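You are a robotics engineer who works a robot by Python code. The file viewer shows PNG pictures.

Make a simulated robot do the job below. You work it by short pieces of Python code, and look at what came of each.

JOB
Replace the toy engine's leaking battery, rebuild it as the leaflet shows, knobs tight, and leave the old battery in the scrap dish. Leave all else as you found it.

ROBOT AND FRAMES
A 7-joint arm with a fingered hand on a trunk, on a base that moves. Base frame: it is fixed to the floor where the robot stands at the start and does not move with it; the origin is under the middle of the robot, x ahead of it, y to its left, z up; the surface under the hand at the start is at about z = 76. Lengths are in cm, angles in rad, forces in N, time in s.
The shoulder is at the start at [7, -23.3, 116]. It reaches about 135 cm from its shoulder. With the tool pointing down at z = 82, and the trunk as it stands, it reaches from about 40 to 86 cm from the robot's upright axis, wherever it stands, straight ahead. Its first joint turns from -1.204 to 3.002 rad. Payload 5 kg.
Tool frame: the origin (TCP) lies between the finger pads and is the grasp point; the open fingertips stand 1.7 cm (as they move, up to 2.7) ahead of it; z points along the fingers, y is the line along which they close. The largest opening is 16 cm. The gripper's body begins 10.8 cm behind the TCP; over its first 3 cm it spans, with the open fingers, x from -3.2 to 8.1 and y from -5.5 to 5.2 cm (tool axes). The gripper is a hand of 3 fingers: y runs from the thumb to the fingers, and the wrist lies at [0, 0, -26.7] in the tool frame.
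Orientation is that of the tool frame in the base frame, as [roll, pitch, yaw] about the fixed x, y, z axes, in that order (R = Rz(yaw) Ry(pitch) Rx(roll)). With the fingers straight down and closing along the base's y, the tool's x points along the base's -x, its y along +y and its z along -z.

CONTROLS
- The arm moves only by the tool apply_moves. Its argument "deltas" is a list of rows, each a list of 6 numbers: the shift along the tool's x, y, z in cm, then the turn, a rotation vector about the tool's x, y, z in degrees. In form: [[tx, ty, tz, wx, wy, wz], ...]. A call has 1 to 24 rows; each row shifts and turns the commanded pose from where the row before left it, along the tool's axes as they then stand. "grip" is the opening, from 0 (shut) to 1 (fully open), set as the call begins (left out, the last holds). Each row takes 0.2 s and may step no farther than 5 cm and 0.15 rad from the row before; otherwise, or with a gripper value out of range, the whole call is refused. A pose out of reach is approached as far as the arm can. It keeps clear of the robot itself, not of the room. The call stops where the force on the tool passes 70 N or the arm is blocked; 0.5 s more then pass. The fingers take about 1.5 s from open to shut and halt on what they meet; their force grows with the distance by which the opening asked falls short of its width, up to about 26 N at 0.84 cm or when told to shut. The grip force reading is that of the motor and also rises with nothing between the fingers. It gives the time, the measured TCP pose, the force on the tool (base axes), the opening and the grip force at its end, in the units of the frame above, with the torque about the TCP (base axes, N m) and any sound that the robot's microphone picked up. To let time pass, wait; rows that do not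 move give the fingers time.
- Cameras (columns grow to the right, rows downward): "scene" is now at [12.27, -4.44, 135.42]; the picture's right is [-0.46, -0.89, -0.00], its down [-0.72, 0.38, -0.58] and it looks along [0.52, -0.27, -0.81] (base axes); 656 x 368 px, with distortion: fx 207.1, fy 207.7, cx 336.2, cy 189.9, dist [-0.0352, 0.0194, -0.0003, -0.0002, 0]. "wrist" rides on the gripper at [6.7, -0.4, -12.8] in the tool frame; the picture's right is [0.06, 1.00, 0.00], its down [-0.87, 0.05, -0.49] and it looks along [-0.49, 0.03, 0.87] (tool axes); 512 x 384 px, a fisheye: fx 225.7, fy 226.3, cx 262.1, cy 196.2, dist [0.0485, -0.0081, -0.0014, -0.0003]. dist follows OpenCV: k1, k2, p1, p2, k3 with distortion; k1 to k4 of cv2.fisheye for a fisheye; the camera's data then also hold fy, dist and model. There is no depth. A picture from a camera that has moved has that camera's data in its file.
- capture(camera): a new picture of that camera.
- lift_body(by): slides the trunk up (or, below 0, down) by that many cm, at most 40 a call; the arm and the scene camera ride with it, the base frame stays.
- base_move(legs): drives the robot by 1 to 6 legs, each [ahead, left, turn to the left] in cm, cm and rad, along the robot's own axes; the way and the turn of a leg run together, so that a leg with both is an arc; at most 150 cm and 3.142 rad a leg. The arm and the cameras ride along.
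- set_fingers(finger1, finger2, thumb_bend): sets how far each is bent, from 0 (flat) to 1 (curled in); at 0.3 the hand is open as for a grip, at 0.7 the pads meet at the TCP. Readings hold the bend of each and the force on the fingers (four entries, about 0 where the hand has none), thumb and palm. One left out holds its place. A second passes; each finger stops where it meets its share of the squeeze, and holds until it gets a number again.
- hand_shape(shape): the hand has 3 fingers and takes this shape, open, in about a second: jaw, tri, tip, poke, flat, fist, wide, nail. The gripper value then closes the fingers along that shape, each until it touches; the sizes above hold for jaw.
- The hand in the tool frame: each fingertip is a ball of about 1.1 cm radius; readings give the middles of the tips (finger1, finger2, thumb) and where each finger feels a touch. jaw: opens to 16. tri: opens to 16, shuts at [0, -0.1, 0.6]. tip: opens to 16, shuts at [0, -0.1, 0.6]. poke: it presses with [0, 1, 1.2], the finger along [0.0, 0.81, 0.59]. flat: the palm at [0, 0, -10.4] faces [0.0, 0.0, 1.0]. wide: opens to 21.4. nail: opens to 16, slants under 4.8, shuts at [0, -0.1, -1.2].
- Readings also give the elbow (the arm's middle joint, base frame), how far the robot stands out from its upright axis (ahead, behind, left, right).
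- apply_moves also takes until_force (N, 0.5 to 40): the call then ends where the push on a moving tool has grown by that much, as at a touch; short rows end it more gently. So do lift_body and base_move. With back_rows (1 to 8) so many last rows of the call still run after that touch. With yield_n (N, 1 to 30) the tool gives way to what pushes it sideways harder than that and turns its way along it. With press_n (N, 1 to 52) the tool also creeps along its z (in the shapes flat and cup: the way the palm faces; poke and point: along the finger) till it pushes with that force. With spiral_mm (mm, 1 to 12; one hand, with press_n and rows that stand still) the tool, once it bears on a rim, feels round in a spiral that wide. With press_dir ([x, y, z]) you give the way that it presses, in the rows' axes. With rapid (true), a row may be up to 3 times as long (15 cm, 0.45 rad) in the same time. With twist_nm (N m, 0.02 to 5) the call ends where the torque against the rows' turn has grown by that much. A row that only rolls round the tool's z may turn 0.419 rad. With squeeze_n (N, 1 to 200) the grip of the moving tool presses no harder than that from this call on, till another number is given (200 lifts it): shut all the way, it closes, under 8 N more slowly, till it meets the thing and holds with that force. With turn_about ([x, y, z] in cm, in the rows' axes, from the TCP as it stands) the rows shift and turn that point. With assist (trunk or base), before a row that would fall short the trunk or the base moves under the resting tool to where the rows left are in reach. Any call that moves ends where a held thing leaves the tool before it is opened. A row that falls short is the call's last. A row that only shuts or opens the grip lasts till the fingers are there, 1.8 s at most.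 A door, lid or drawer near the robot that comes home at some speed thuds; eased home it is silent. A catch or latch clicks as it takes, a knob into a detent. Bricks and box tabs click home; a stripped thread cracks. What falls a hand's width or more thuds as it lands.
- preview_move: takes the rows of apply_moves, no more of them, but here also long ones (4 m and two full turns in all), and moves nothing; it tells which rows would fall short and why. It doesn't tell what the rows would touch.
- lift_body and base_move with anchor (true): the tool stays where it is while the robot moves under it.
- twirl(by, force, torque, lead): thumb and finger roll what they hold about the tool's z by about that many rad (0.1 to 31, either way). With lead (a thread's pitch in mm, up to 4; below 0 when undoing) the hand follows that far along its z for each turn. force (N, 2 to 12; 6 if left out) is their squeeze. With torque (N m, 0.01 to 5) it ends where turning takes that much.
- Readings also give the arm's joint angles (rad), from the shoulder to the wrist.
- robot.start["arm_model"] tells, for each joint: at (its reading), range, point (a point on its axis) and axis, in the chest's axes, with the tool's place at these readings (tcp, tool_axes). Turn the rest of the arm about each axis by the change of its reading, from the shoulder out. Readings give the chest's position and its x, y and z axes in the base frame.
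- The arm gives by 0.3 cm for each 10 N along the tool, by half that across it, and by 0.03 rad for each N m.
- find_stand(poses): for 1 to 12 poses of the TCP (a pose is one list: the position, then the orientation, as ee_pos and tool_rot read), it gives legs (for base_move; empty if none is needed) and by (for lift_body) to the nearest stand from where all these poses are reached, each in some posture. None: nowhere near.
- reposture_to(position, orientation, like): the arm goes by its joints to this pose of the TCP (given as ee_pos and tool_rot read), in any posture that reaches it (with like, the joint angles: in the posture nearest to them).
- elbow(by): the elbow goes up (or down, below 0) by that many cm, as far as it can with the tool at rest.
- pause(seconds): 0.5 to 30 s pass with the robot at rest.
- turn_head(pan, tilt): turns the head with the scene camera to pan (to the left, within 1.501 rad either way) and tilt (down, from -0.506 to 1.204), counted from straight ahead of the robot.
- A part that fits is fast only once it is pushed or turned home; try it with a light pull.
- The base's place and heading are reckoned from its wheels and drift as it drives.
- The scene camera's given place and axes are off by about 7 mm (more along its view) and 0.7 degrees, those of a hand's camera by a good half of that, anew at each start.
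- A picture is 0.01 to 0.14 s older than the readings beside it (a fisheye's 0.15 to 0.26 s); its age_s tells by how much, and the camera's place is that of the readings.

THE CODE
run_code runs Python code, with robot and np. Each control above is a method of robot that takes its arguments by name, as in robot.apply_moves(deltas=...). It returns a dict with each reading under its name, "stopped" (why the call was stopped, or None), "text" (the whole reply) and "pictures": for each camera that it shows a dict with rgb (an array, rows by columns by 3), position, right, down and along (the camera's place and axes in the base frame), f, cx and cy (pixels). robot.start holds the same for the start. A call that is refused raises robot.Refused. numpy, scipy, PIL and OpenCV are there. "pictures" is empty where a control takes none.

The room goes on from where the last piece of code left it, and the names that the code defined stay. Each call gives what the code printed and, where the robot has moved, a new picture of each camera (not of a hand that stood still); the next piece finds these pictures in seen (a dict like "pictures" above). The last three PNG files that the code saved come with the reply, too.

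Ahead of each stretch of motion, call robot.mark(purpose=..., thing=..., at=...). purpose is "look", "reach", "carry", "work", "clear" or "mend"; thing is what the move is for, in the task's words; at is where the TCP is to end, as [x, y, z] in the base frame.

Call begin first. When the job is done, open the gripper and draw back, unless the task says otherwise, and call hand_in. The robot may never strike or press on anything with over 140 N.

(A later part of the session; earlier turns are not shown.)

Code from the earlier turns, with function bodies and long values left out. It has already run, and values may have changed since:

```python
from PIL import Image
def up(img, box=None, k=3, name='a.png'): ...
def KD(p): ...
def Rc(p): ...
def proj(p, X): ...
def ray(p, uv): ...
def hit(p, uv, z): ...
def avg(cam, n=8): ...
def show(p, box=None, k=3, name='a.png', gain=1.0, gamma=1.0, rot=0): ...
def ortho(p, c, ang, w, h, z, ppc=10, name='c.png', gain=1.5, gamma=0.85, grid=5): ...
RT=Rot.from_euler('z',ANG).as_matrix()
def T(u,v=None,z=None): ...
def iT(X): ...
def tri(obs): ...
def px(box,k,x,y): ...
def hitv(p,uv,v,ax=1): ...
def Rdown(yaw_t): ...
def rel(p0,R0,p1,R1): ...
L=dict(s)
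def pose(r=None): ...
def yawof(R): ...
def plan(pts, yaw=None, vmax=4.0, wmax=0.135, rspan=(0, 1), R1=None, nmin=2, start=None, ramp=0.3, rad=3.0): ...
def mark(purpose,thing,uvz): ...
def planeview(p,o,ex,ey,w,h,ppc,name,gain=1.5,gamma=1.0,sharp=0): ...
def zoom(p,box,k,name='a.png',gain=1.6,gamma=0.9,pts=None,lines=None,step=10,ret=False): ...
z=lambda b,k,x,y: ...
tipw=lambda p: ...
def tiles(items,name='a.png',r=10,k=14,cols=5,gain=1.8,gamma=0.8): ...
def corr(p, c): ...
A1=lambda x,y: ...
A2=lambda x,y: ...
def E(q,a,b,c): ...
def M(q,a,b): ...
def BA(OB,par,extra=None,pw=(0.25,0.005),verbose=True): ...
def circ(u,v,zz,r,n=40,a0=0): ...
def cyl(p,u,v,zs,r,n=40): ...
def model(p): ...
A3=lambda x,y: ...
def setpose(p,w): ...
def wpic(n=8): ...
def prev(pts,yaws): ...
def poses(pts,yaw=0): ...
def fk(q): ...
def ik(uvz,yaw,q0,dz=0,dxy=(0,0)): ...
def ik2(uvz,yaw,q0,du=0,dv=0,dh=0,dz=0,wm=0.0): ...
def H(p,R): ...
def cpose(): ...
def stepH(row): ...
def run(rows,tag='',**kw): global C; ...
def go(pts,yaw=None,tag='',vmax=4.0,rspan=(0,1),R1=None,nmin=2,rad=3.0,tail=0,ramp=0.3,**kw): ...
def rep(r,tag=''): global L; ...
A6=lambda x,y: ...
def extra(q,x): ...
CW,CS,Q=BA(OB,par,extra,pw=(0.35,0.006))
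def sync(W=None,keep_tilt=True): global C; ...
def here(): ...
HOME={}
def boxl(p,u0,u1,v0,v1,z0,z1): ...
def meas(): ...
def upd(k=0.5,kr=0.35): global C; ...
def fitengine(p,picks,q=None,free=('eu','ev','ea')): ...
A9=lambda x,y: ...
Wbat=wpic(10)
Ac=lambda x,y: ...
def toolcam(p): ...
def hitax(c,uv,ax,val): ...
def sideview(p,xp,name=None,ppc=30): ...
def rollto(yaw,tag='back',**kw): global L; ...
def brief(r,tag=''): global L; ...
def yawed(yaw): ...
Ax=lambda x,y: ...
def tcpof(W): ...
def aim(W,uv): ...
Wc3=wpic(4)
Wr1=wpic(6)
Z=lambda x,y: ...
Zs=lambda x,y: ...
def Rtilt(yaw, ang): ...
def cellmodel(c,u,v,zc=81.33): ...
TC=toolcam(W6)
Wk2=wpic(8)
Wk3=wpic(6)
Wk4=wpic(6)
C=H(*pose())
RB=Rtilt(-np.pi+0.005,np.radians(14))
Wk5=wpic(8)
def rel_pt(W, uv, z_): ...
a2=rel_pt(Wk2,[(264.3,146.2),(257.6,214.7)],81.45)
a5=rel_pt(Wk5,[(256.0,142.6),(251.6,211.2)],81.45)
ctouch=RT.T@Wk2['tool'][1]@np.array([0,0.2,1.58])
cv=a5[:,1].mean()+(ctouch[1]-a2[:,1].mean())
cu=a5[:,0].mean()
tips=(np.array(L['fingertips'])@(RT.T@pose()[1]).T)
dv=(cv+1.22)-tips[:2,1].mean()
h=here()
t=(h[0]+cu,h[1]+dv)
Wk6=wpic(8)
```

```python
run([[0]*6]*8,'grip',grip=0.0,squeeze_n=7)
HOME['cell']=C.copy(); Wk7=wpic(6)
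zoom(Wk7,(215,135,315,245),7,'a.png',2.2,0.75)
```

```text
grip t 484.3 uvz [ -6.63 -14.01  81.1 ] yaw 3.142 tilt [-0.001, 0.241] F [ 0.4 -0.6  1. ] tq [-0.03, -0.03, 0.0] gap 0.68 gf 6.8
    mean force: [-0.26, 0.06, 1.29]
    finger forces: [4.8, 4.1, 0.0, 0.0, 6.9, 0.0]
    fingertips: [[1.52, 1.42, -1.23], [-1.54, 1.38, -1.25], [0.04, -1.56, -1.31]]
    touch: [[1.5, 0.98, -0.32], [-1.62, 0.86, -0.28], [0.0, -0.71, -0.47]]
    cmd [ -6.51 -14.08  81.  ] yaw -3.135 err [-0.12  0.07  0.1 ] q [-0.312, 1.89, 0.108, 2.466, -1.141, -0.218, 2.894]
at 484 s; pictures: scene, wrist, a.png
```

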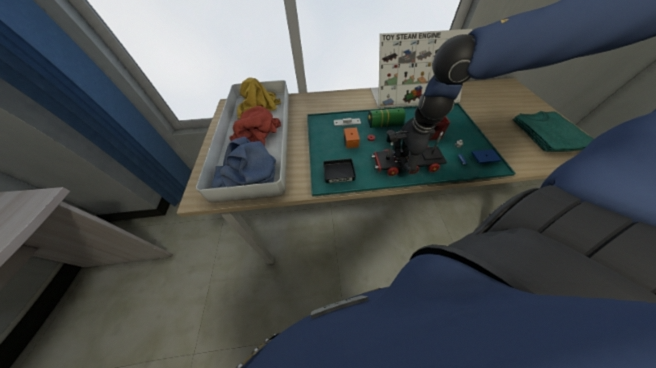

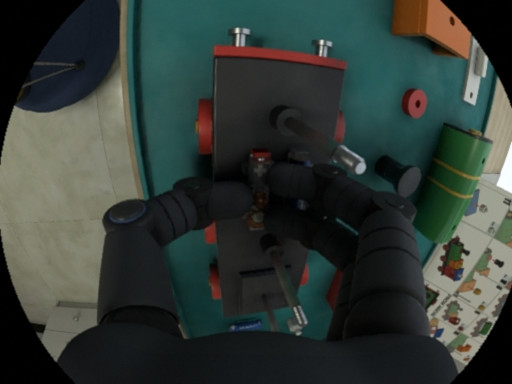

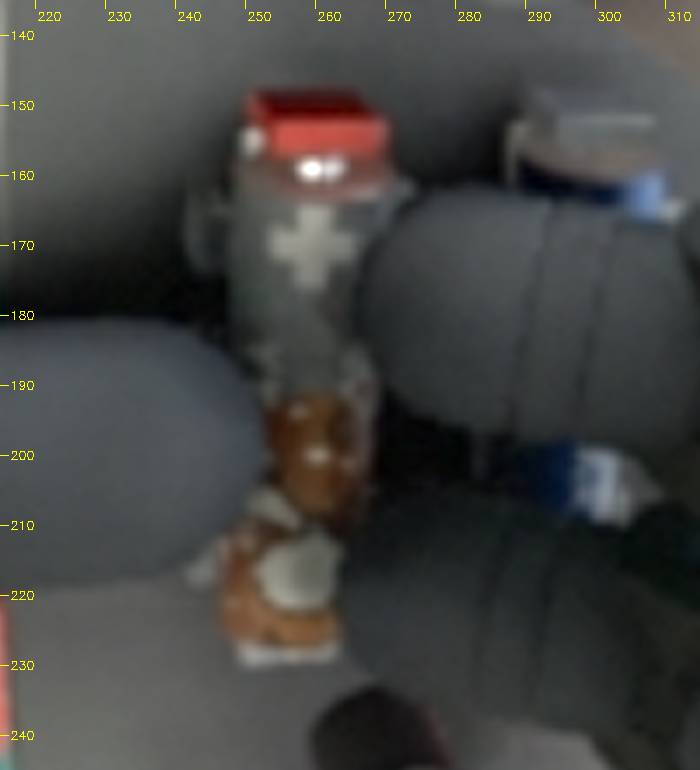

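```python
h=here()
mark('carry','leaking battery to the scrap dish',(-30.5,-13,78))
r=go([(h[0],h[1],h[2]+2.0)],tag='lift',vmax=0.4,ramp=0.3,until_force=6)
Wk8=wpic(10)
zoom(Wk8,(215,125,315,245),8,'a.png',2.2,0.75)
```

```text
lift t 486.0 uvz [ -6.78 -14.03  83.01] yaw 3.142 tilt [-0.001, 0.241] F [ 0.1  0.1 -0.2] tq [-0.01, 0.01, 0.01] gap 0.68 gf 6.9
    finger forces: [3.6, 3.4, 0.1, 0.0, 6.6, 0.0]
    fingertips: [[1.52, 1.42, -1.23], [-1.54, 1.38, -1.25], [0.04, -1.56, -1.31]]
    touch: [[1.44, 0.53, -0.35], [-1.53, 0.57, -0.31], [0.03, -0.72, -0.44]]
    cmd [ -6.51 -14.08  83.  ] yaw -3.135 err [-0.27  0.05  0.01] q [-0.257, 1.899, 0.103, 2.473, -1.166, -0.173, 2.904]
at 486 s; pictures: scene, wrist, a.png
```

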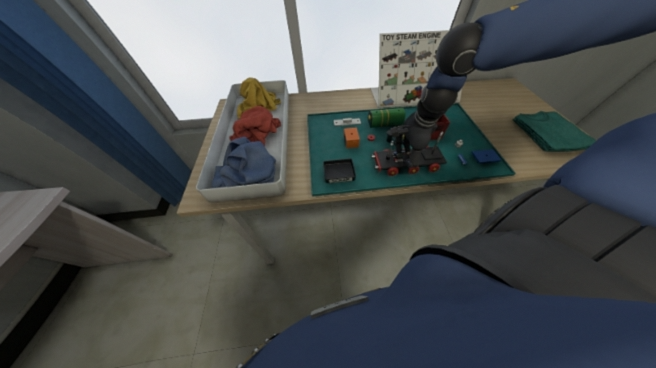

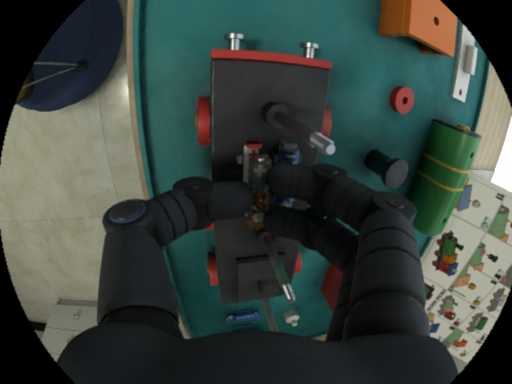

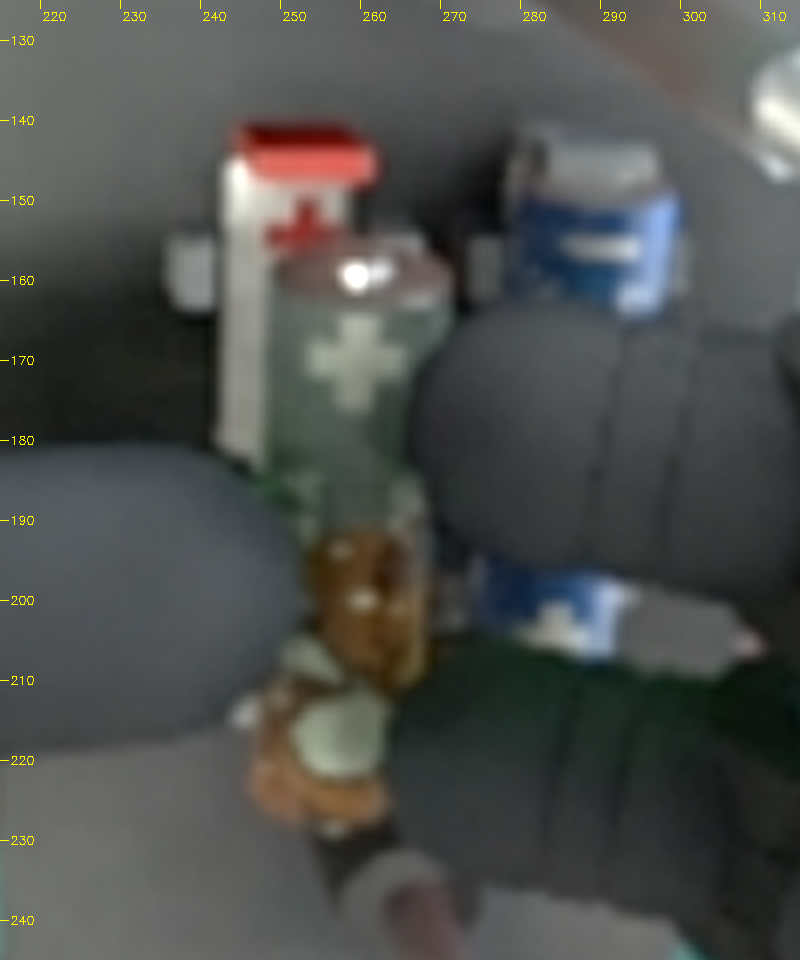

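```python
ims=[zoom(Wc3,(95,0,225,95),5,ret=True,gain=3,gamma=0.7),zoom(Wr1,(215,210,305,295),5.59,ret=True,gain=3,gamma=0.7)[:475]]
Image.fromarray(np.hstack([ims[0][:475],ims[1]])).save('a.png')
zoom(avg('scene',8),(315,150,365,190),16,'b.png',3,0.7)
```

```text
at 486 s; pictures: a.png, b.png
```

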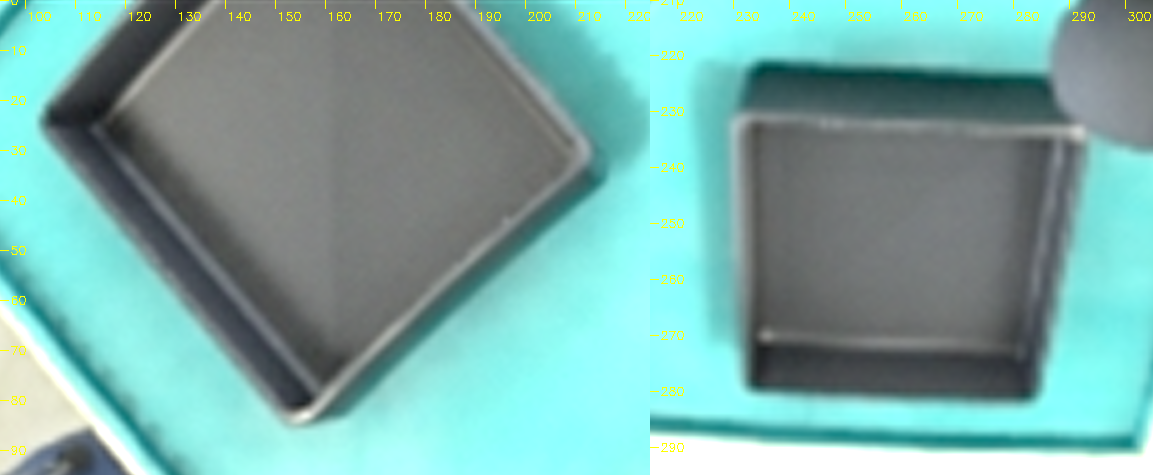

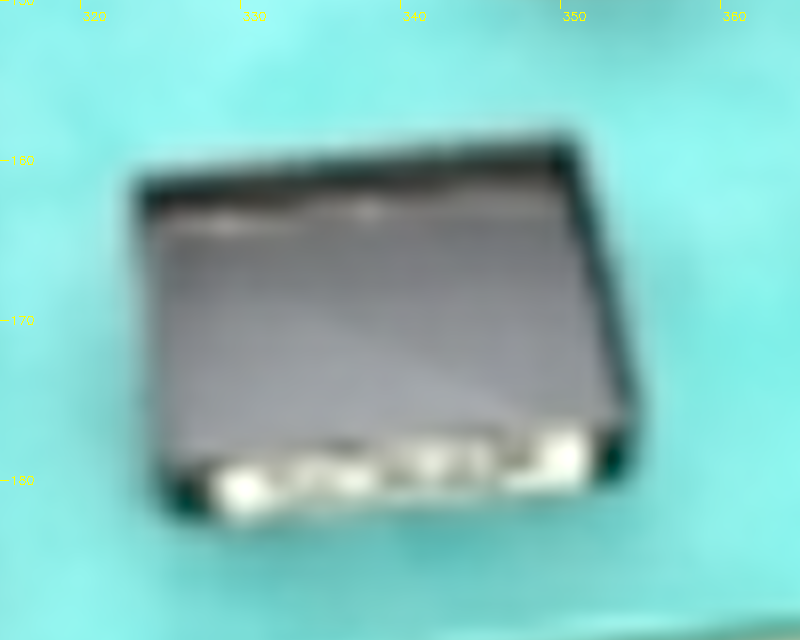

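```python
ca,cb=corr(Wc3,CW),corr(Wr1,CW)
Za=lambda x,y:z((95,0),5,x,y); Zb=lambda x,y:z((215,210),5.59,x-650,y)
for n,a,b in [('right-far',(588,152),(737,119)),('right-near',(297,421),(1087,131)),('left-near',(43,123),(1037,399))]:
    X,e=tri([(ca,Za(*a)),(cb,Zb(*b))]); print(n,iT(X),e)
print('floor corner',iT(tri([(ca,Za(102,127)),(cb,Zb(1023,350))])[0]))
print('base',iT(hit(cb,Zb(752,63),76.5)))
Image.fromarray(np.hstack([sideview(Wk8,0.95),sideview(Wk8,2.45)])).save('a.png')
```

```text
right-far [-23.97  -9.84  79.46] [array([ 0.8, -0.2]), array([0.5, 0.3])]
right-near [-24.   -18.37  79.15] [array([ 0.5, -0.1]), array([0.2, 0.3])]
left-near [-34.11 -18.41  79.41] [array([ 0.6, -0. ]), array([0.2, 0.3])]
floor corner [-33.74 -18.03  77.79]
base [-24.42  -9.81  76.5 ]
at 486 s; pictures: a.png
```

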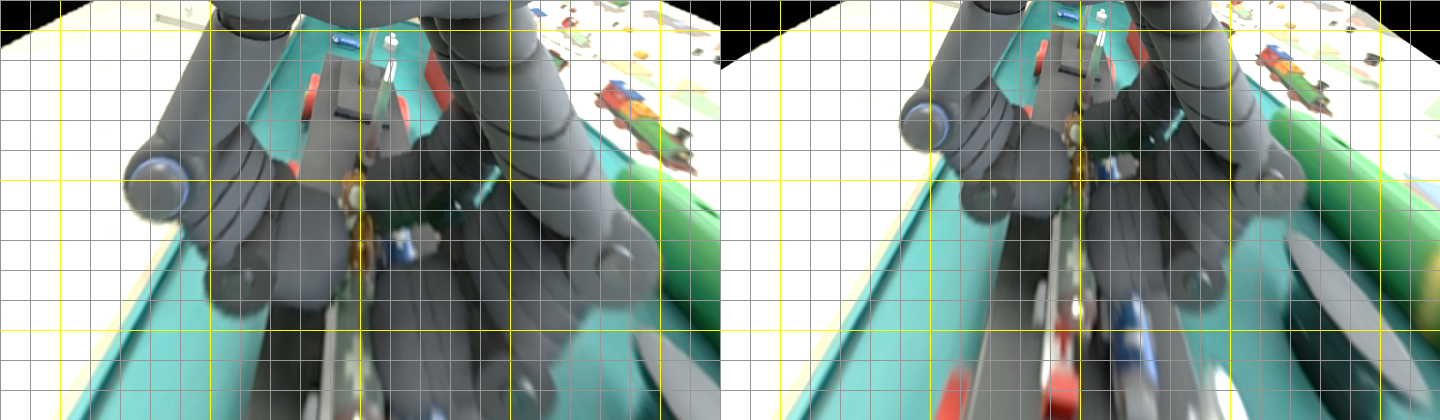

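```python
upd(0.5); h=here()
go([(h[0],h[1],93.5),(-29.15,-14.1,91),(-29.15,-14.1,80.3)],yaw=-np.pi/2,tag='carry',rad=[3,8],vmax=3.0,rspan=(0.17,0.9),ramp=0.2); upd()
Wq=wpic(6); c=corr(Wq,CW)
zoom(Wq,(130,70,400,310),4,'a.png',2.4,0.7,lines=boxl(c,-34.2,-24.1,-18.4,-9.8,79.2,79.2))
```

```text
carry t 490.3 uvz [-29.1  -13.93  80.29] yaw -1.572 tilt [0.001, -0.0] F [-0.5  0.   0.2] tq [0.02, 0.02, -0.01] gap 0.68 gf 7.0
    finger forces: [3.4, 3.2, 0.1, 0.0, 6.2, 0.0]
    fingertips: [[1.52, 1.42, -1.23], [-1.54, 1.38, -1.25], [0.04, -1.56, -1.31]]
    touch: [[1.47, 0.59, -0.4], [-1.63, 0.59, -0.3], [-0.05, -0.75, -0.3]]
    cmd [-29.15 -14.1   80.3 ] yaw -1.571 err [ 0.05  0.17 -0.01] q [-0.88, 2.403, 0.642, 2.306, -0.948, 0.105, 1.73]
at 490 s; pictures: scene, wrist, a.png
```

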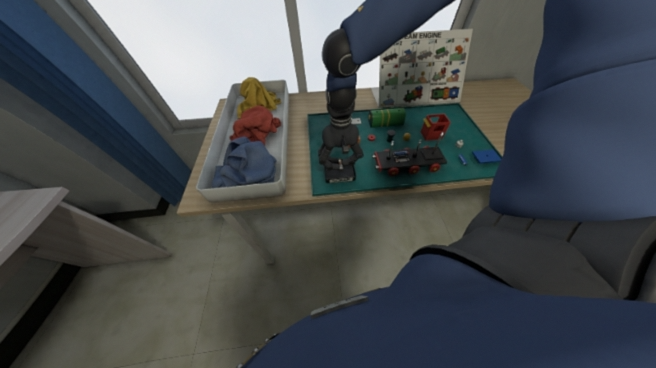

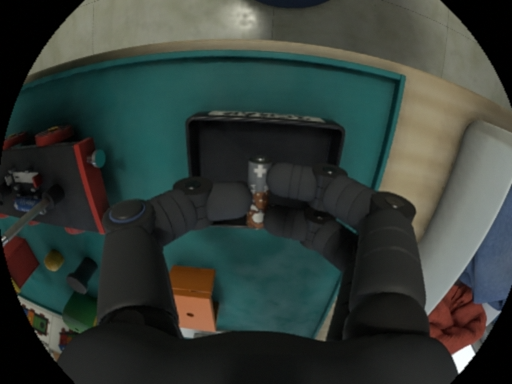

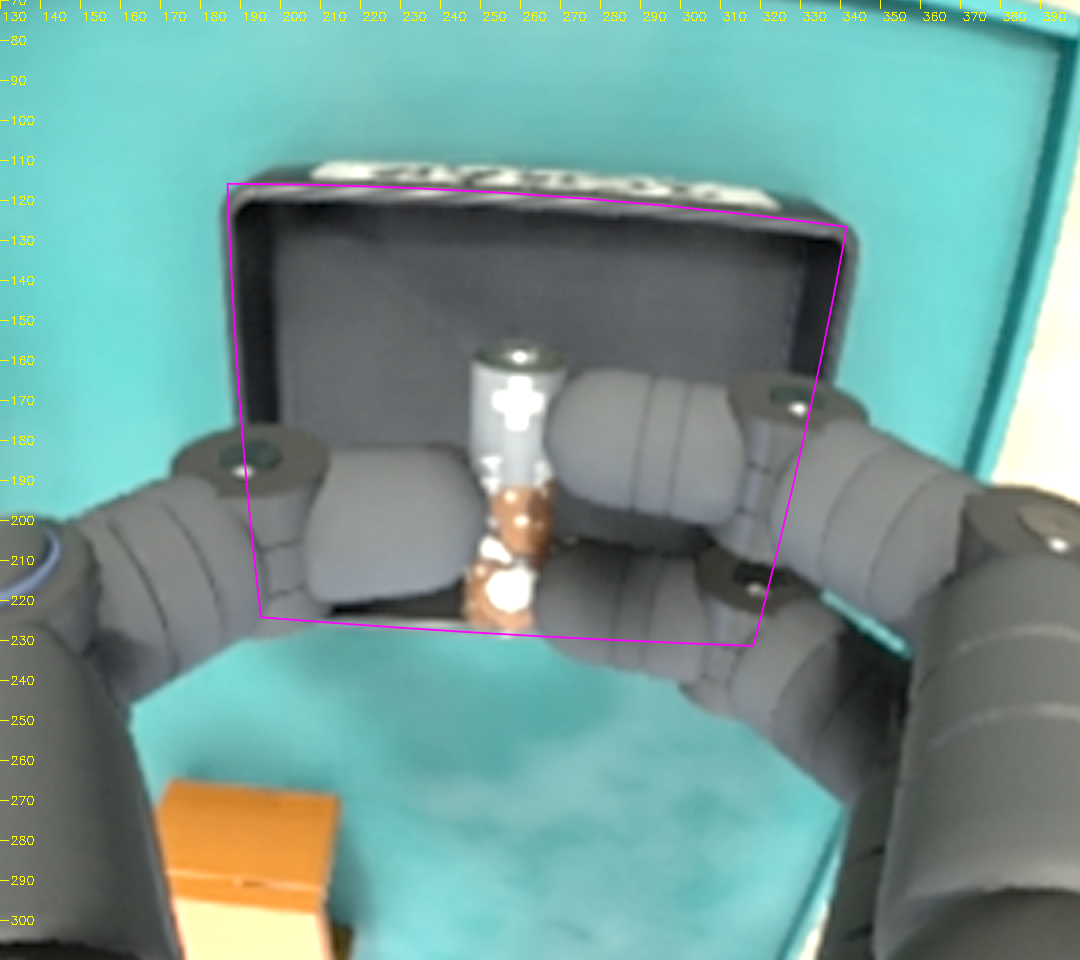

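```python
go([(-29.25,-14.1,78.6)],tag='set',vmax=0.35,ramp=0.2,until_force=2.8)
mark('clear','leaking battery',(-29.2,-14.1,85))
run([[0]*6],'open',grip=0.105)
Wq2=wpic(4); zoom(Wq2,(170,90,360,260),4,'b.png',2.4,0.7)
cb_=corr(Wbat,CW); Zb=lambda x,y:px((150,70),4,x,y)
print('spare',iT(hit(cb_,[Zb(327,815),Zb(532,815)],77.5)),iT(hit(cb_,Zb(532,811),77.2)),'roof edge',iT(hit(cb_,[Zb(277,640),Zb(577,657)],77.75)))
```

```text
set t 492.1 uvz [-29.19 -14.07  78.6 ] yaw -1.572 tilt [0.002, -0.0] F [ 0.2 -0.7  0. ] tq [0.0, -0.01, 0.01] gap 0.68 gf 7.3
    finger forces: [3.4, 3.0, 0.0, 0.1, 6.3, 0.0]
    fingertips: [[1.52, 1.42, -1.23], [-1.54, 1.38, -1.25], [0.04, -1.56, -1.31]]
    touch: [[1.44, 0.64, -0.4], [-1.56, 0.64, -0.26], [-0.04, -0.69, -0.4]]
    cmd [-29.25 -14.1   78.6 ] yaw -1.571 err [ 0.06  0.03 -0.  ] q [-0.911, 2.41, 0.634, 2.302, -0.932, 0.072, 1.73]
open t 493.1 uvz [-29.18 -14.06  78.61] yaw -1.572 tilt [0.002, -0.0] F [-0.6  0.4  0.4] tq [-0.03, 0.04, 0.04] gap 1.55 gf 0.0
    mean force: [-0.03, 0.13, 0.15]
    finger forces: [0.0, 0.1, 0.1, 0.0, 0.0, 0.1]
    fingertips: [[1.53, 1.89, -1.22], [-1.53, 1.91, -1.26], [0.03, -2.08, -1.29]]
    cmd [-29.25 -14.1   78.6 ] yaw -1.571 err [0.07 0.04 0.01] q [-0.911, 2.41, 0.634, 2.302, -0.932, 0.072, 1.73]
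spare [[ 18.24 -11.37  77.5 ]
 [ 18.69 -16.24  77.5 ]] [ 18.49 -16.29  77.2 ] roof edge [[ 23.73 -10.42  77.75]
 [ 23.8  -16.47  77.75]]
at 493 s; pictures: scene, wrist, b.png
```

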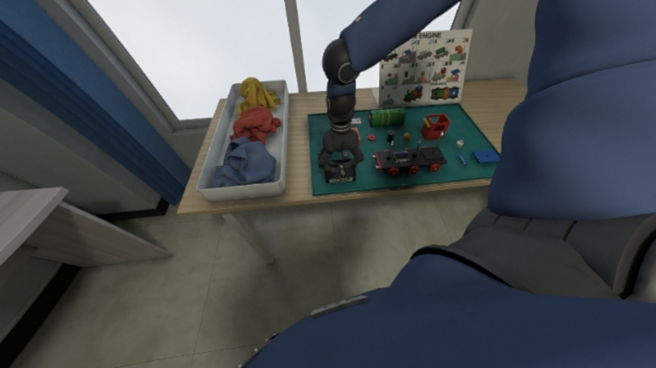

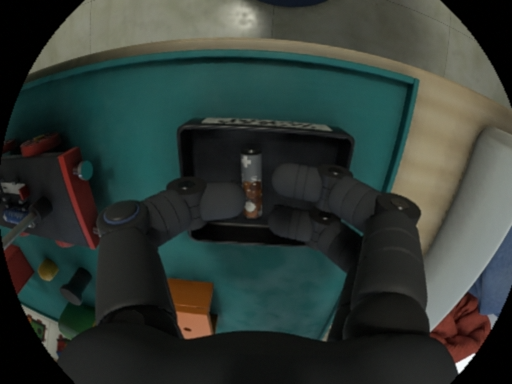

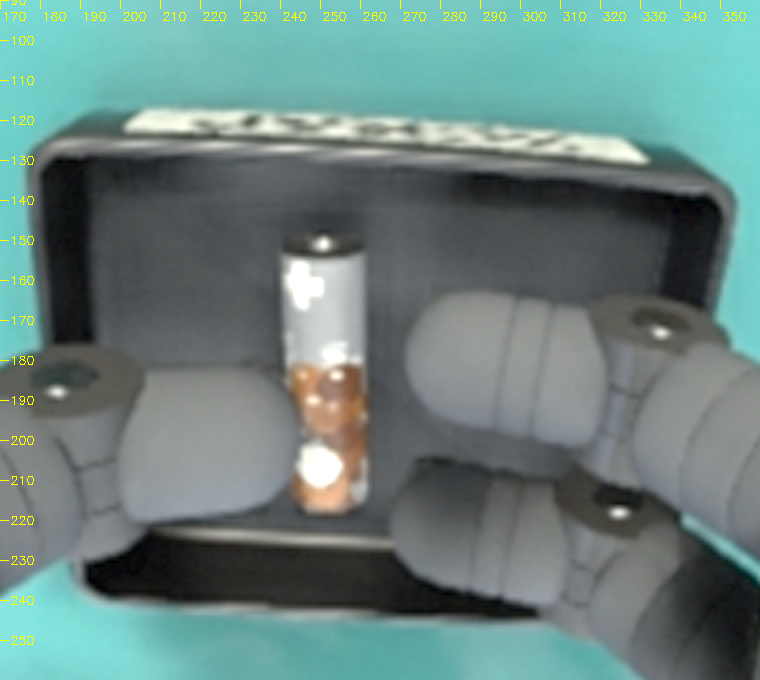

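```python
upd(0.3); h=here()
mark('reach','new battery',(18.45,-13.8,76.9))
go([(h[0],h[1],96),(18.45,-13.8,96),(18.45,-13.8,80.5)],yaw=-np.pi/2,tag='over',rad=[10,7],vmax=4.4,ramp=0.25); upd()
Wn0=wpic(10); c=corr(Wn0,CW)
zoom(Wn0,(170,100,340,240),7,'a.png',2.2,0.75)
```

```text
over t 498.1 uvz [ 18.29 -14.06  80.61] yaw -1.575 tilt [0.0, -0.002] F [-0.5  0.9 -0.5] tq [0.0, -0.02, 0.02] gap 1.56 gf 0.1
    finger forces: [0.0, 0.0, 0.0, 0.1, 0.0, 0.0]
    fingertips: [[1.53, 1.89, -1.22], [-1.53, 1.91, -1.26], [0.03, -2.08, -1.29]]
    cmd [ 18.45 -13.8   80.5 ] yaw -1.571 err [-0.16 -0.26  0.11] q [0.36, 2.012, -0.768, 2.107, -1.051, 0.168, 0.702]
at 498 s; pictures: scene, wrist, a.png
```

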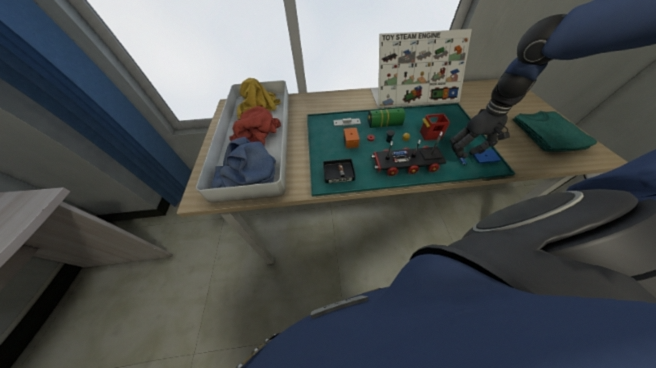

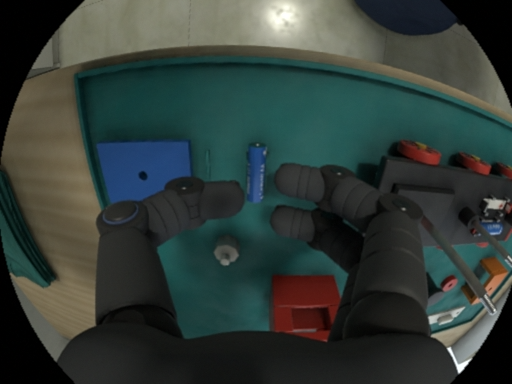

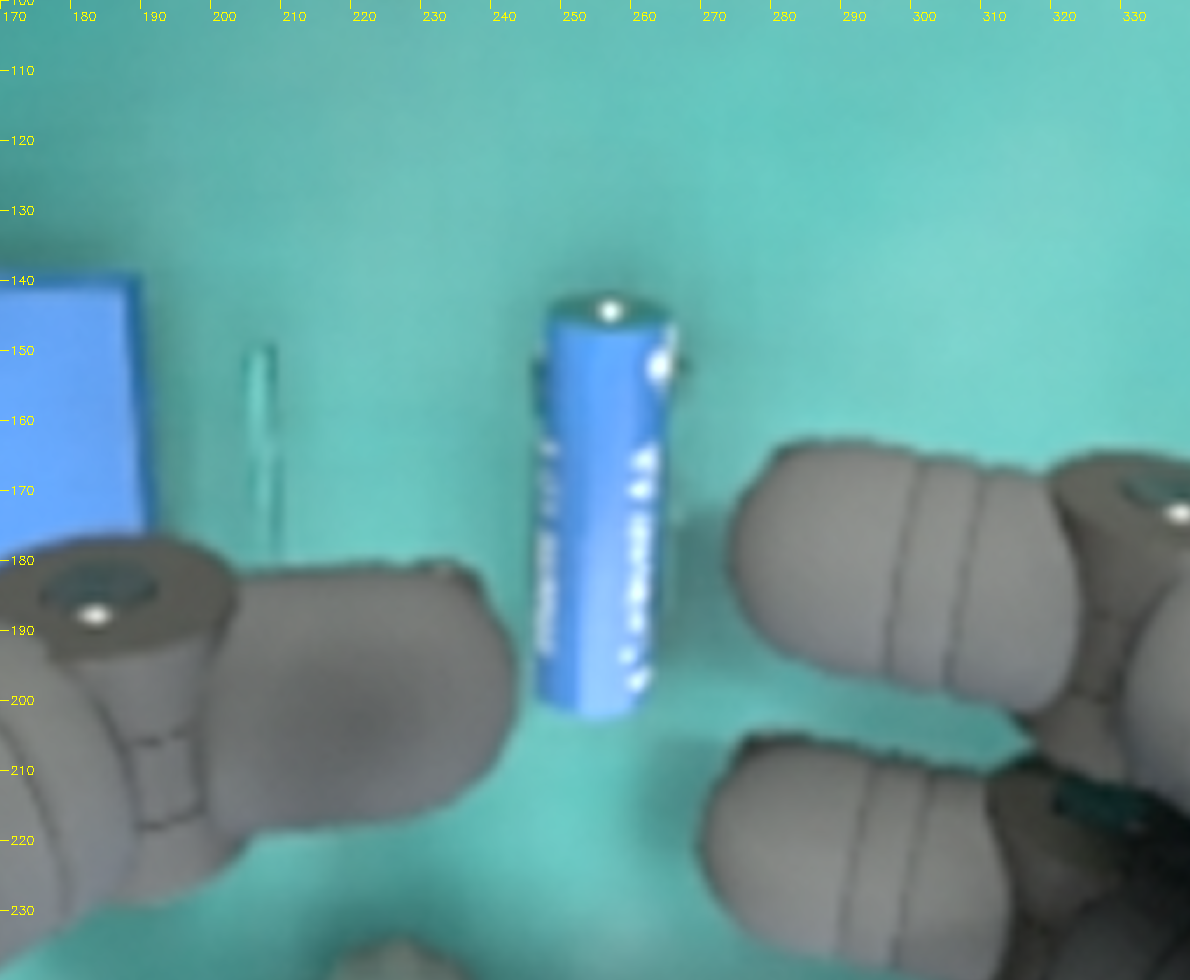

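```python
old=hitax(TC,[(259.7,163),(255.5,228.5)],2,-0.3-0.72); print('old top ends',old,old.mean(0))
c=corr(Wn0,CW); new=iT(hit(c,[(257,147.3),(254.8,202.4)],77.9)); print(new,new.mean(0),np.arctan2(*(new[0]-new[1])[[1,0]]),tcpof(Wn0))
print('edges',iT(hit(c,[(247.6,170),(264.7,171)],77.17)),'roof',iT(hit(c,(188.5,160),77.45)))
Rg=Rdown(-np.pi/2); off=(RT.T@Rg)@np.array([old.mean(0)[0],old.mean(0)[1],0])
t=aim(Wn0,new.mean(0)[:2]-off[:2]); print(t)
```

```text
old top ends [[ 2.32 -0.14 -1.02]
 [-2.41 -0.12 -1.02]] [-0.04 -0.13 -1.02]
[[ 18.7  -16.17  77.9 ]
 [ 18.6  -11.48  77.9 ]] [ 18.65 -13.82  77.9 ] -1.5510130081333806 [ 18.34 -14.09  80.58]
edges [[ 19.34 -14.    77.17]
 [ 17.97 -14.01  77.17]] roof [ 24.07 -14.72  77.45]
[ 18.56 -13.7 ]
at 498 s; pictures: none, as the robot has not moved
```

```python
go([(t[0],t[1],78.6),(t[0],t[1],76.85)],yaw=-1.555,tag='down',vmax=0.4,rad=0.5,ramp=0.2,until_force=3)
run([[0]*6]*8,'grip',grip=0.0,squeeze_n=7)
Wn1=wpic(8)
Image.fromarray(np.hstack([zoom(p,(220,140,300,240),8,ret=True,gain=2.2,gamma=0.75) for p in (Wq,Wn1)])).save('a.png')
```

```text
down t 500.9 uvz [ 18.61 -13.79  76.72] yaw -1.556 tilt [0.001, 0.005] F [ 0.   0.  -0.6] tq [0.0, -0.04, 0.02] gap 1.56 gf 0.0
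    finger forces: [0.0, 0.0, 0.0, 0.0, 0.1, 0.0]
    fingertips: [[1.53, 1.89, -1.22], [-1.53, 1.91, -1.26], [0.03, -2.08, -1.29]]
    cmd [ 18.56 -13.7   76.85] yaw -1.555 err [ 0.06 -0.08 -0.13] q [0.337, 1.965, -0.799, 2.08, -1.016, 0.115, 0.672]
grip t 503.1 uvz [ 18.61 -13.78  76.73] yaw -1.556 tilt [0.001, 0.005] F [-0.6 -0.2 -0.2] tq [-0.02, 0.02, -0.01] gap 0.81 gf 5.3
    mean force: [0.16, 0.13, 0.21]
    finger forces: [1.9, 1.7, 0.0, 0.0, 3.4, 0.0]
    fingertips: [[1.47, 1.45, -1.1], [-1.59, 1.34, -1.22], [-0.01, -1.64, -1.35]]
    touch: [[1.48, 0.6, -0.97], [-1.45, 0.56, -0.85], [-0.04, -0.6, -1.02]]
    cmd [ 18.56 -13.7   76.85] yaw -1.555 err [ 0.05 -0.07 -0.12] q [0.339, 1.965, -0.799, 2.08, -1.016, 0.115, 0.672]
at 503 s; pictures: scene, wrist, a.png
```

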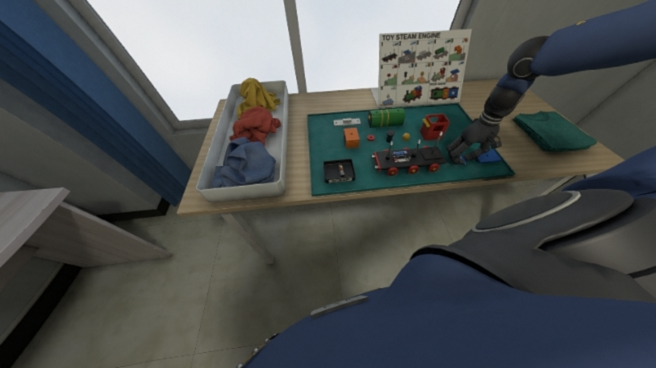

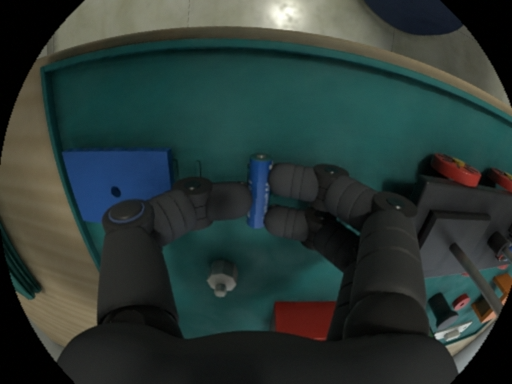

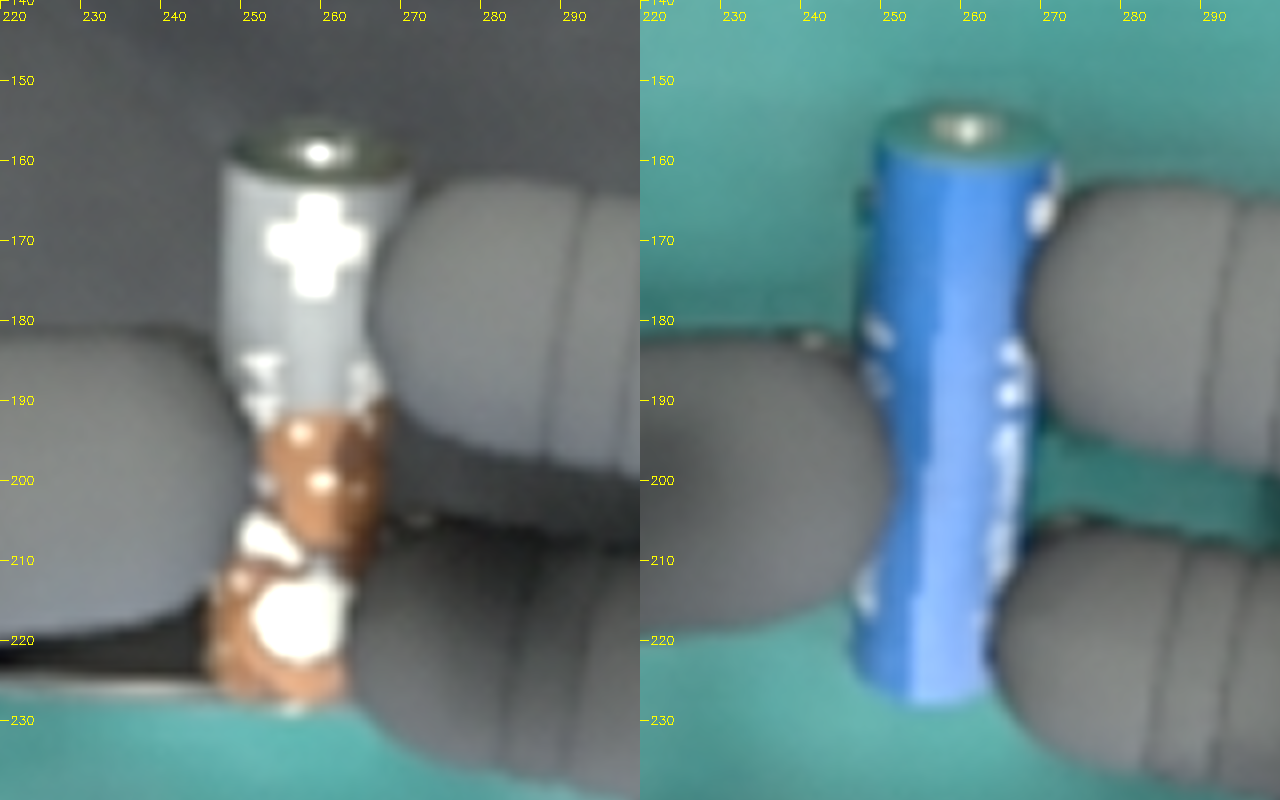

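```python
h=here(); cellC=iT(HOME['cell'][:3,3]); print(cellC)
mark('carry','new battery into the cradle',(cellC[0],cellC[1],81.2))
r=go([(h[0],h[1],79)],tag='lift',vmax=0.6,ramp=0.35)
if not r['stopped'] and r['finger_gap']>0.6:
    go([(h[0],h[1],96),(cellC[0]+0.3,cellC[1],96),(cellC[0]+0.3,cellC[1],84.5)],R1=RB,tag='carry',rad=[6,4],vmax=3.2,rspan=(0.2,0.78),ramp=0.22); upd()
Wn2=wpic(12)
zoom(Wn2,(215,115,315,245),8,'a.png',2.2,0.75)
```

```text
[ -6.51 -14.08  81.  ]
lift t 504.4 uvz [ 18.63 -13.8   79.  ] yaw -1.556 tilt [0.001, 0.005] F [-0.1 -0.6 -0.6] tq [-0.03, -0.01, 0.01] gap 0.73 gf 7.0
    finger forces: [2.6, 2.5, 0.0, 0.1, 5.1, 0.1]
    fingertips: [[1.56, 1.43, -1.2], [-1.59, 1.34, -1.22], [-0.07, -1.57, -1.36]]
    touch: [[1.68, 0.64, -0.51], [-1.18, 0.64, -0.67], [0.31, -0.7, -0.64]]
    cmd [ 18.56 -13.7   79.  ] yaw -1.555 err [ 0.07 -0.1  -0.  ] q [0.349, 1.991, -0.782, 2.089, -1.031, 0.145, 0.674]
carry t 509.6 uvz [ -6.19 -13.97  84.93] yaw -3.137 tilt [-0.0, 0.243] F [-0.5  0.1 -0.5] tq [0.02, -0.01, 0.02] gap 0.69 gf 6.4
    finger forces: [3.0, 2.1, 0.1, 0.1, 5.0, 0.0]
    fingertips: [[1.56, 1.43, -1.2], [-1.59, 1.34, -1.22], [-0.07, -1.57, -1.36]]
    touch: [[1.64, 0.59, -0.37], [-1.47, 0.58, -0.6], [0.19, -0.73, -0.55]]
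carry t 510.3 uvz [ -6.1  -13.97  84.22] yaw -3.137 tilt [-0.002, 0.243] F [ 0.3  0.8 -0.1] tq [0.01, 0.01, 0.0] gap 0.69 gf 6.0
    finger forces: [2.9, 2.3, 0.0, 0.0, 5.0, 0.1]
    fingertips: [[1.56, 1.43, -1.2], [-1.59, 1.34, -1.22], [-0.07, -1.57, -1.36]]
    touch: [[1.51, 0.63, -0.41], [-1.44, 0.63, -0.61], [0.23, -0.68, -0.46]]
    cmd [ -6.21 -14.08  84.5 ] yaw -3.137 err [ 0.11  0.1  -0.28] q [-0.173, 1.948, 0.016, 2.477, -1.117, -0.145, 2.887]
at 510 s; pictures: scene, wrist, a.png
```

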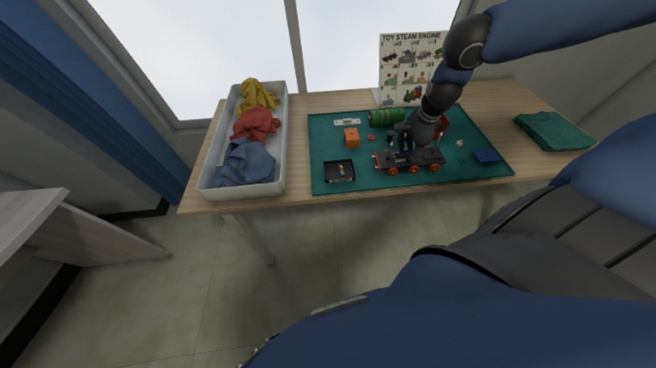

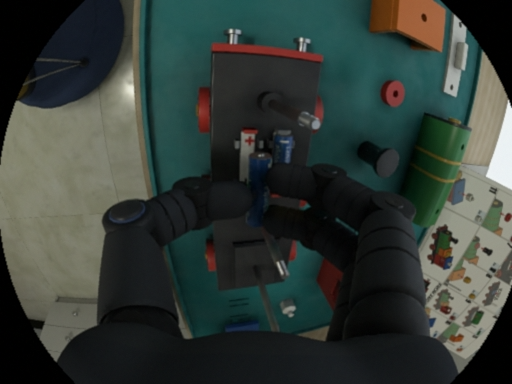

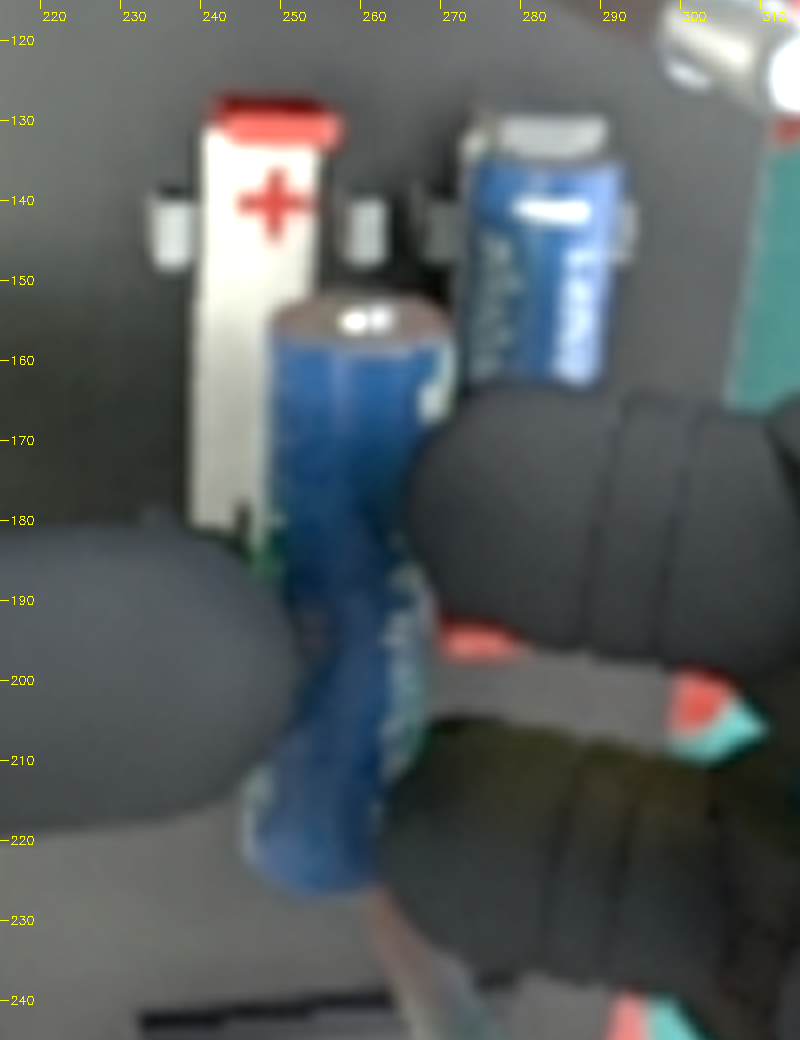

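```python
Wk7z=zoom(Wk7,(235,140,315,185),14,ret=True,gain=2.4,gamma=0.7); Wn2z=zoom(Wn2,(225,120,305,165),14,ret=True,gain=2.4,gamma=0.7)
Image.fromarray(np.vstack([Wk7z,Wn2z])).save('a.png')
ah=rel_pt(Wk7,[(261.5,154.4),(300.5,153.8)],81.45); an=rel_pt(Wn2,[(250.4,131.2),(284.0,132.0)],81.45); print(ah,an,tcpof(Wk7),tcpof(Wn2),here())
oldE=hitax(TC,[(259.7,163),(255.5,228.5)],2,-1.02); newE=hitax(TC,[(260.2,159.0),(254.8,226.7)],2,-1.12); print(oldE,newE)
```

```text
[[-2.58 -0.12  0.34]
 [-2.6   2.42  0.34]] [[-3.25 -0.22 -2.82]
 [-3.24  2.32 -2.82]] [ -6.62 -14.03  81.11] [ -6.02 -13.99  84.27] [ -6.15 -14.03  84.36]
[[ 2.32 -0.14 -1.02]
 [-2.41 -0.12 -1.02]] [[ 2.61 -0.12 -1.12]
 [-2.18 -0.17 -1.12]]
at 510 s; pictures: a.png
```

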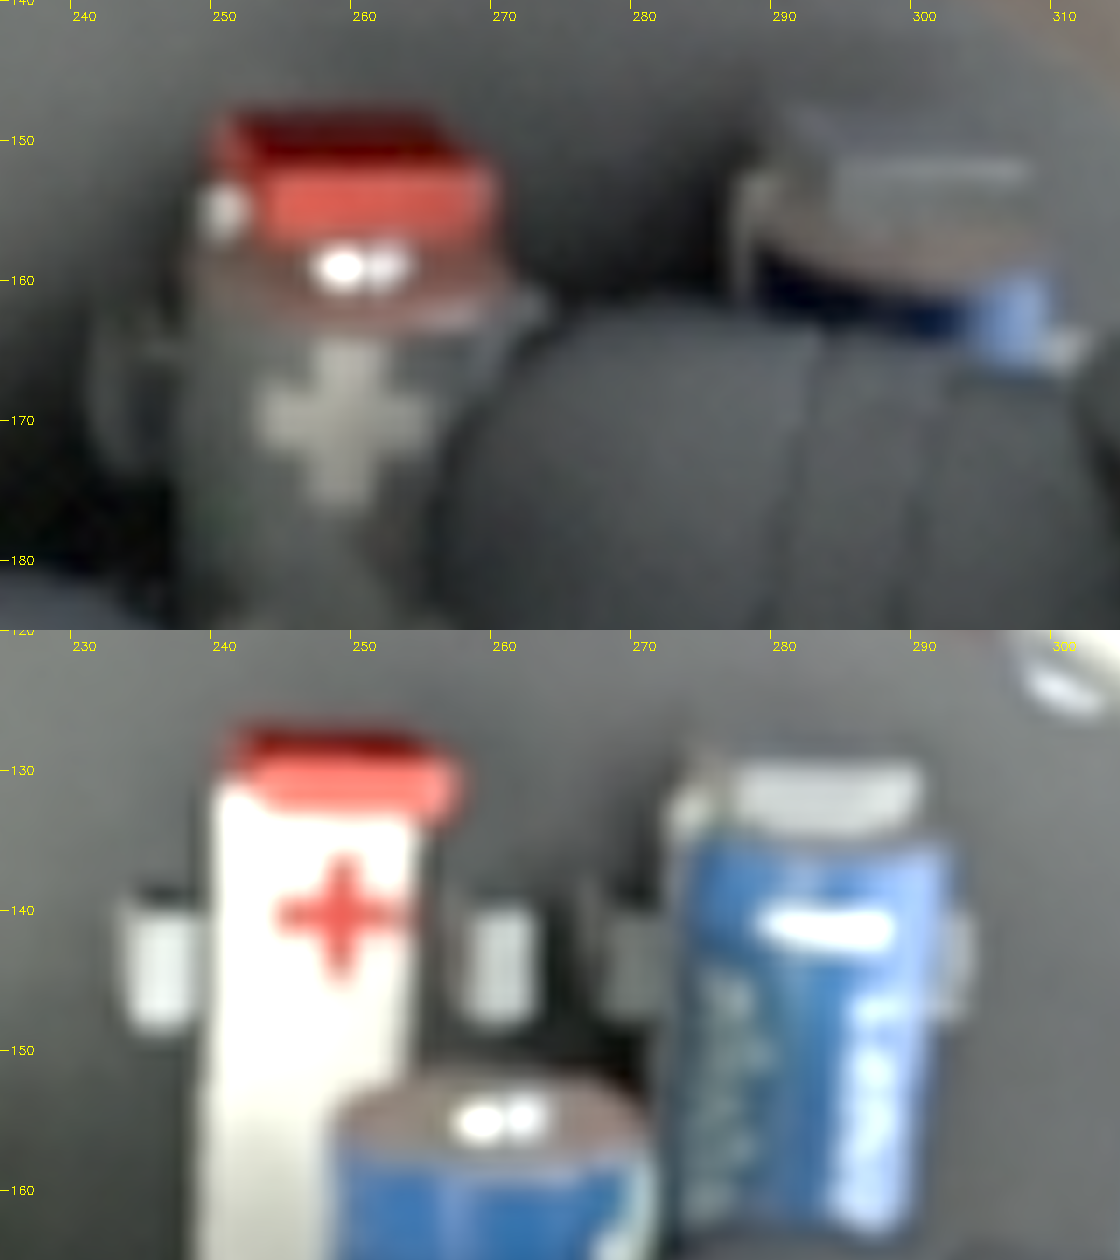

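```python
h=here(); t=(h[0]-0.41,h[1]-0.06)
go([(t[0],t[1],82.9),(t[0],t[1],82.25)],R1=RB,tag='down',vmax=0.6,rad=0.5)
Wn3=wpic(12)
zoom(Wn3,(225,130,315,240),10,'a.png',2.4,0.7)
```

```text
down t 511.5 uvz [ -6.43 -14.17  82.26] yaw -3.137 tilt [-0.0, 0.243] F [-0.  -0.4 -1. ] tq [-0.01, 0.0, 0.03] gap 0.69 gf 7.3
    finger forces: [2.8, 2.2, 0.0, 0.0, 4.9, 0.1]
    fingertips: [[1.56, 1.43, -1.2], [-1.59, 1.34, -1.22], [-0.07, -1.57, -1.36]]
    touch: [[1.62, 0.63, -0.38], [-1.35, 0.64, -0.5], [0.25, -0.7, -0.48]]
    cmd [ -6.56 -14.09  82.25] yaw -3.137 err [ 0.13 -0.09  0.01] q [-0.255, 1.943, 0.042, 2.475, -1.093, -0.195, 2.892]
at 512 s; pictures: scene, wrist, a.png
```

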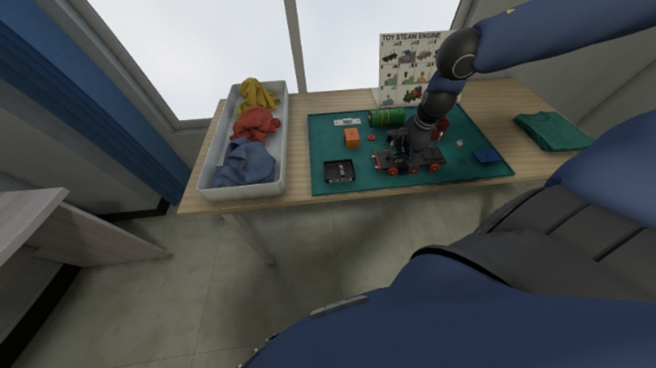

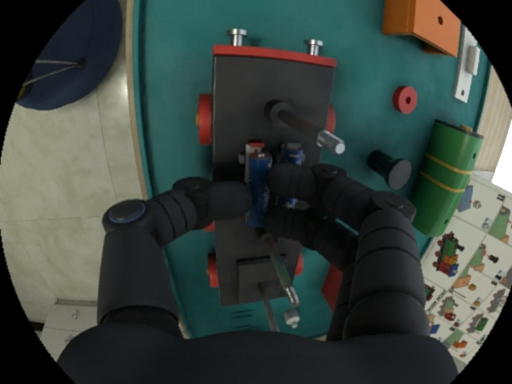

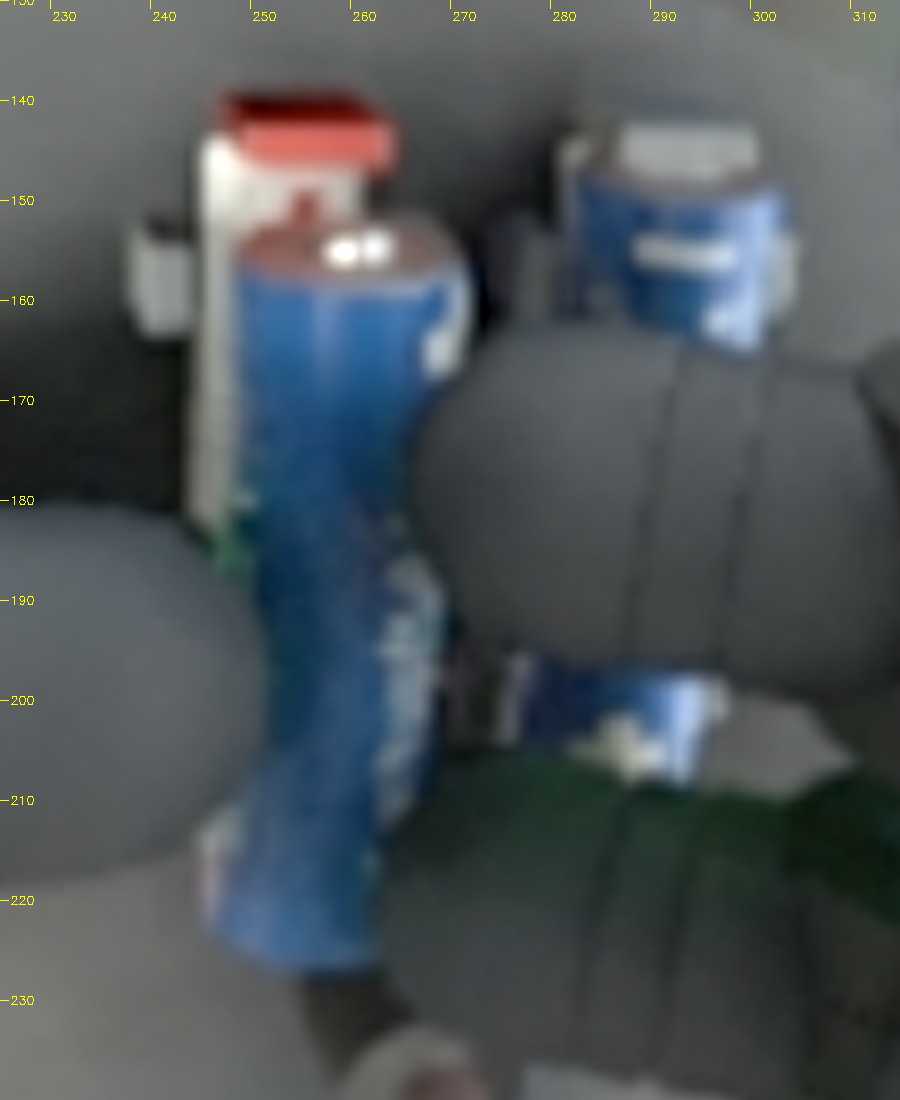

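```python
an=rel_pt(Wn3,[(256.8,144.4),(293.8,144.6)],81.45); print(an)
du=an[0,0]+2.84; dv=an[0,1]+0.16; print(du,dv)
du=float(np.clip(du,-0.15,0.15)); dv=float(np.clip(dv,-0.15,0.15))
h=here(); t=(h[0]+du,h[1]+dv)
go([(t[0],t[1],82.0),(t[0],t[1],80.7)],tag='insert',vmax=0.18,rad=0.1,ramp=0.01,until_force=3)
Wn4=wpic(10)
Image.fromarray(np.hstack([zoom(p,(235,135,315,240),8,ret=True,gain=2.4,gamma=0.7) for p in (Wk7,Wn4)])).save('a.png')
```

```text
[[-2.9  -0.18 -0.82]
 [-2.9   2.36 -0.82]]
-0.05549611329279802 -0.016776350723503836
insert t 513.3 uvz [ -6.48 -14.13  81.58] yaw -3.137 tilt [-0.002, 0.243] F [3.2 0.7 0.3] tq [0.01, -0.01, 0.01] gap 0.69 gf 7.2
    finger forces: [3.5, 1.9, 0.1, 0.0, 5.5, 0.0]
    fingertips: [[1.48, 1.33, -1.23], [-1.59, 1.34, -1.22], [-0.07, -1.57, -1.36]]
    touch: [[1.33, 0.63, -0.51], [-1.81, 0.53, -0.29], [0.27, -0.71, -0.41]]
    stopped in row 7: the force on the tool changed by as much as was asked; the commanded pose now lies on the row's line, as far along as the tool got
    cmd [ -6.62 -14.1   81.56] yaw -3.137 err [ 0.14 -0.03  0.02] q [-0.274, 1.937, 0.045, 2.47, -1.086, -0.211, 2.887]
at 513 s; pictures: scene, wrist, a.png
```

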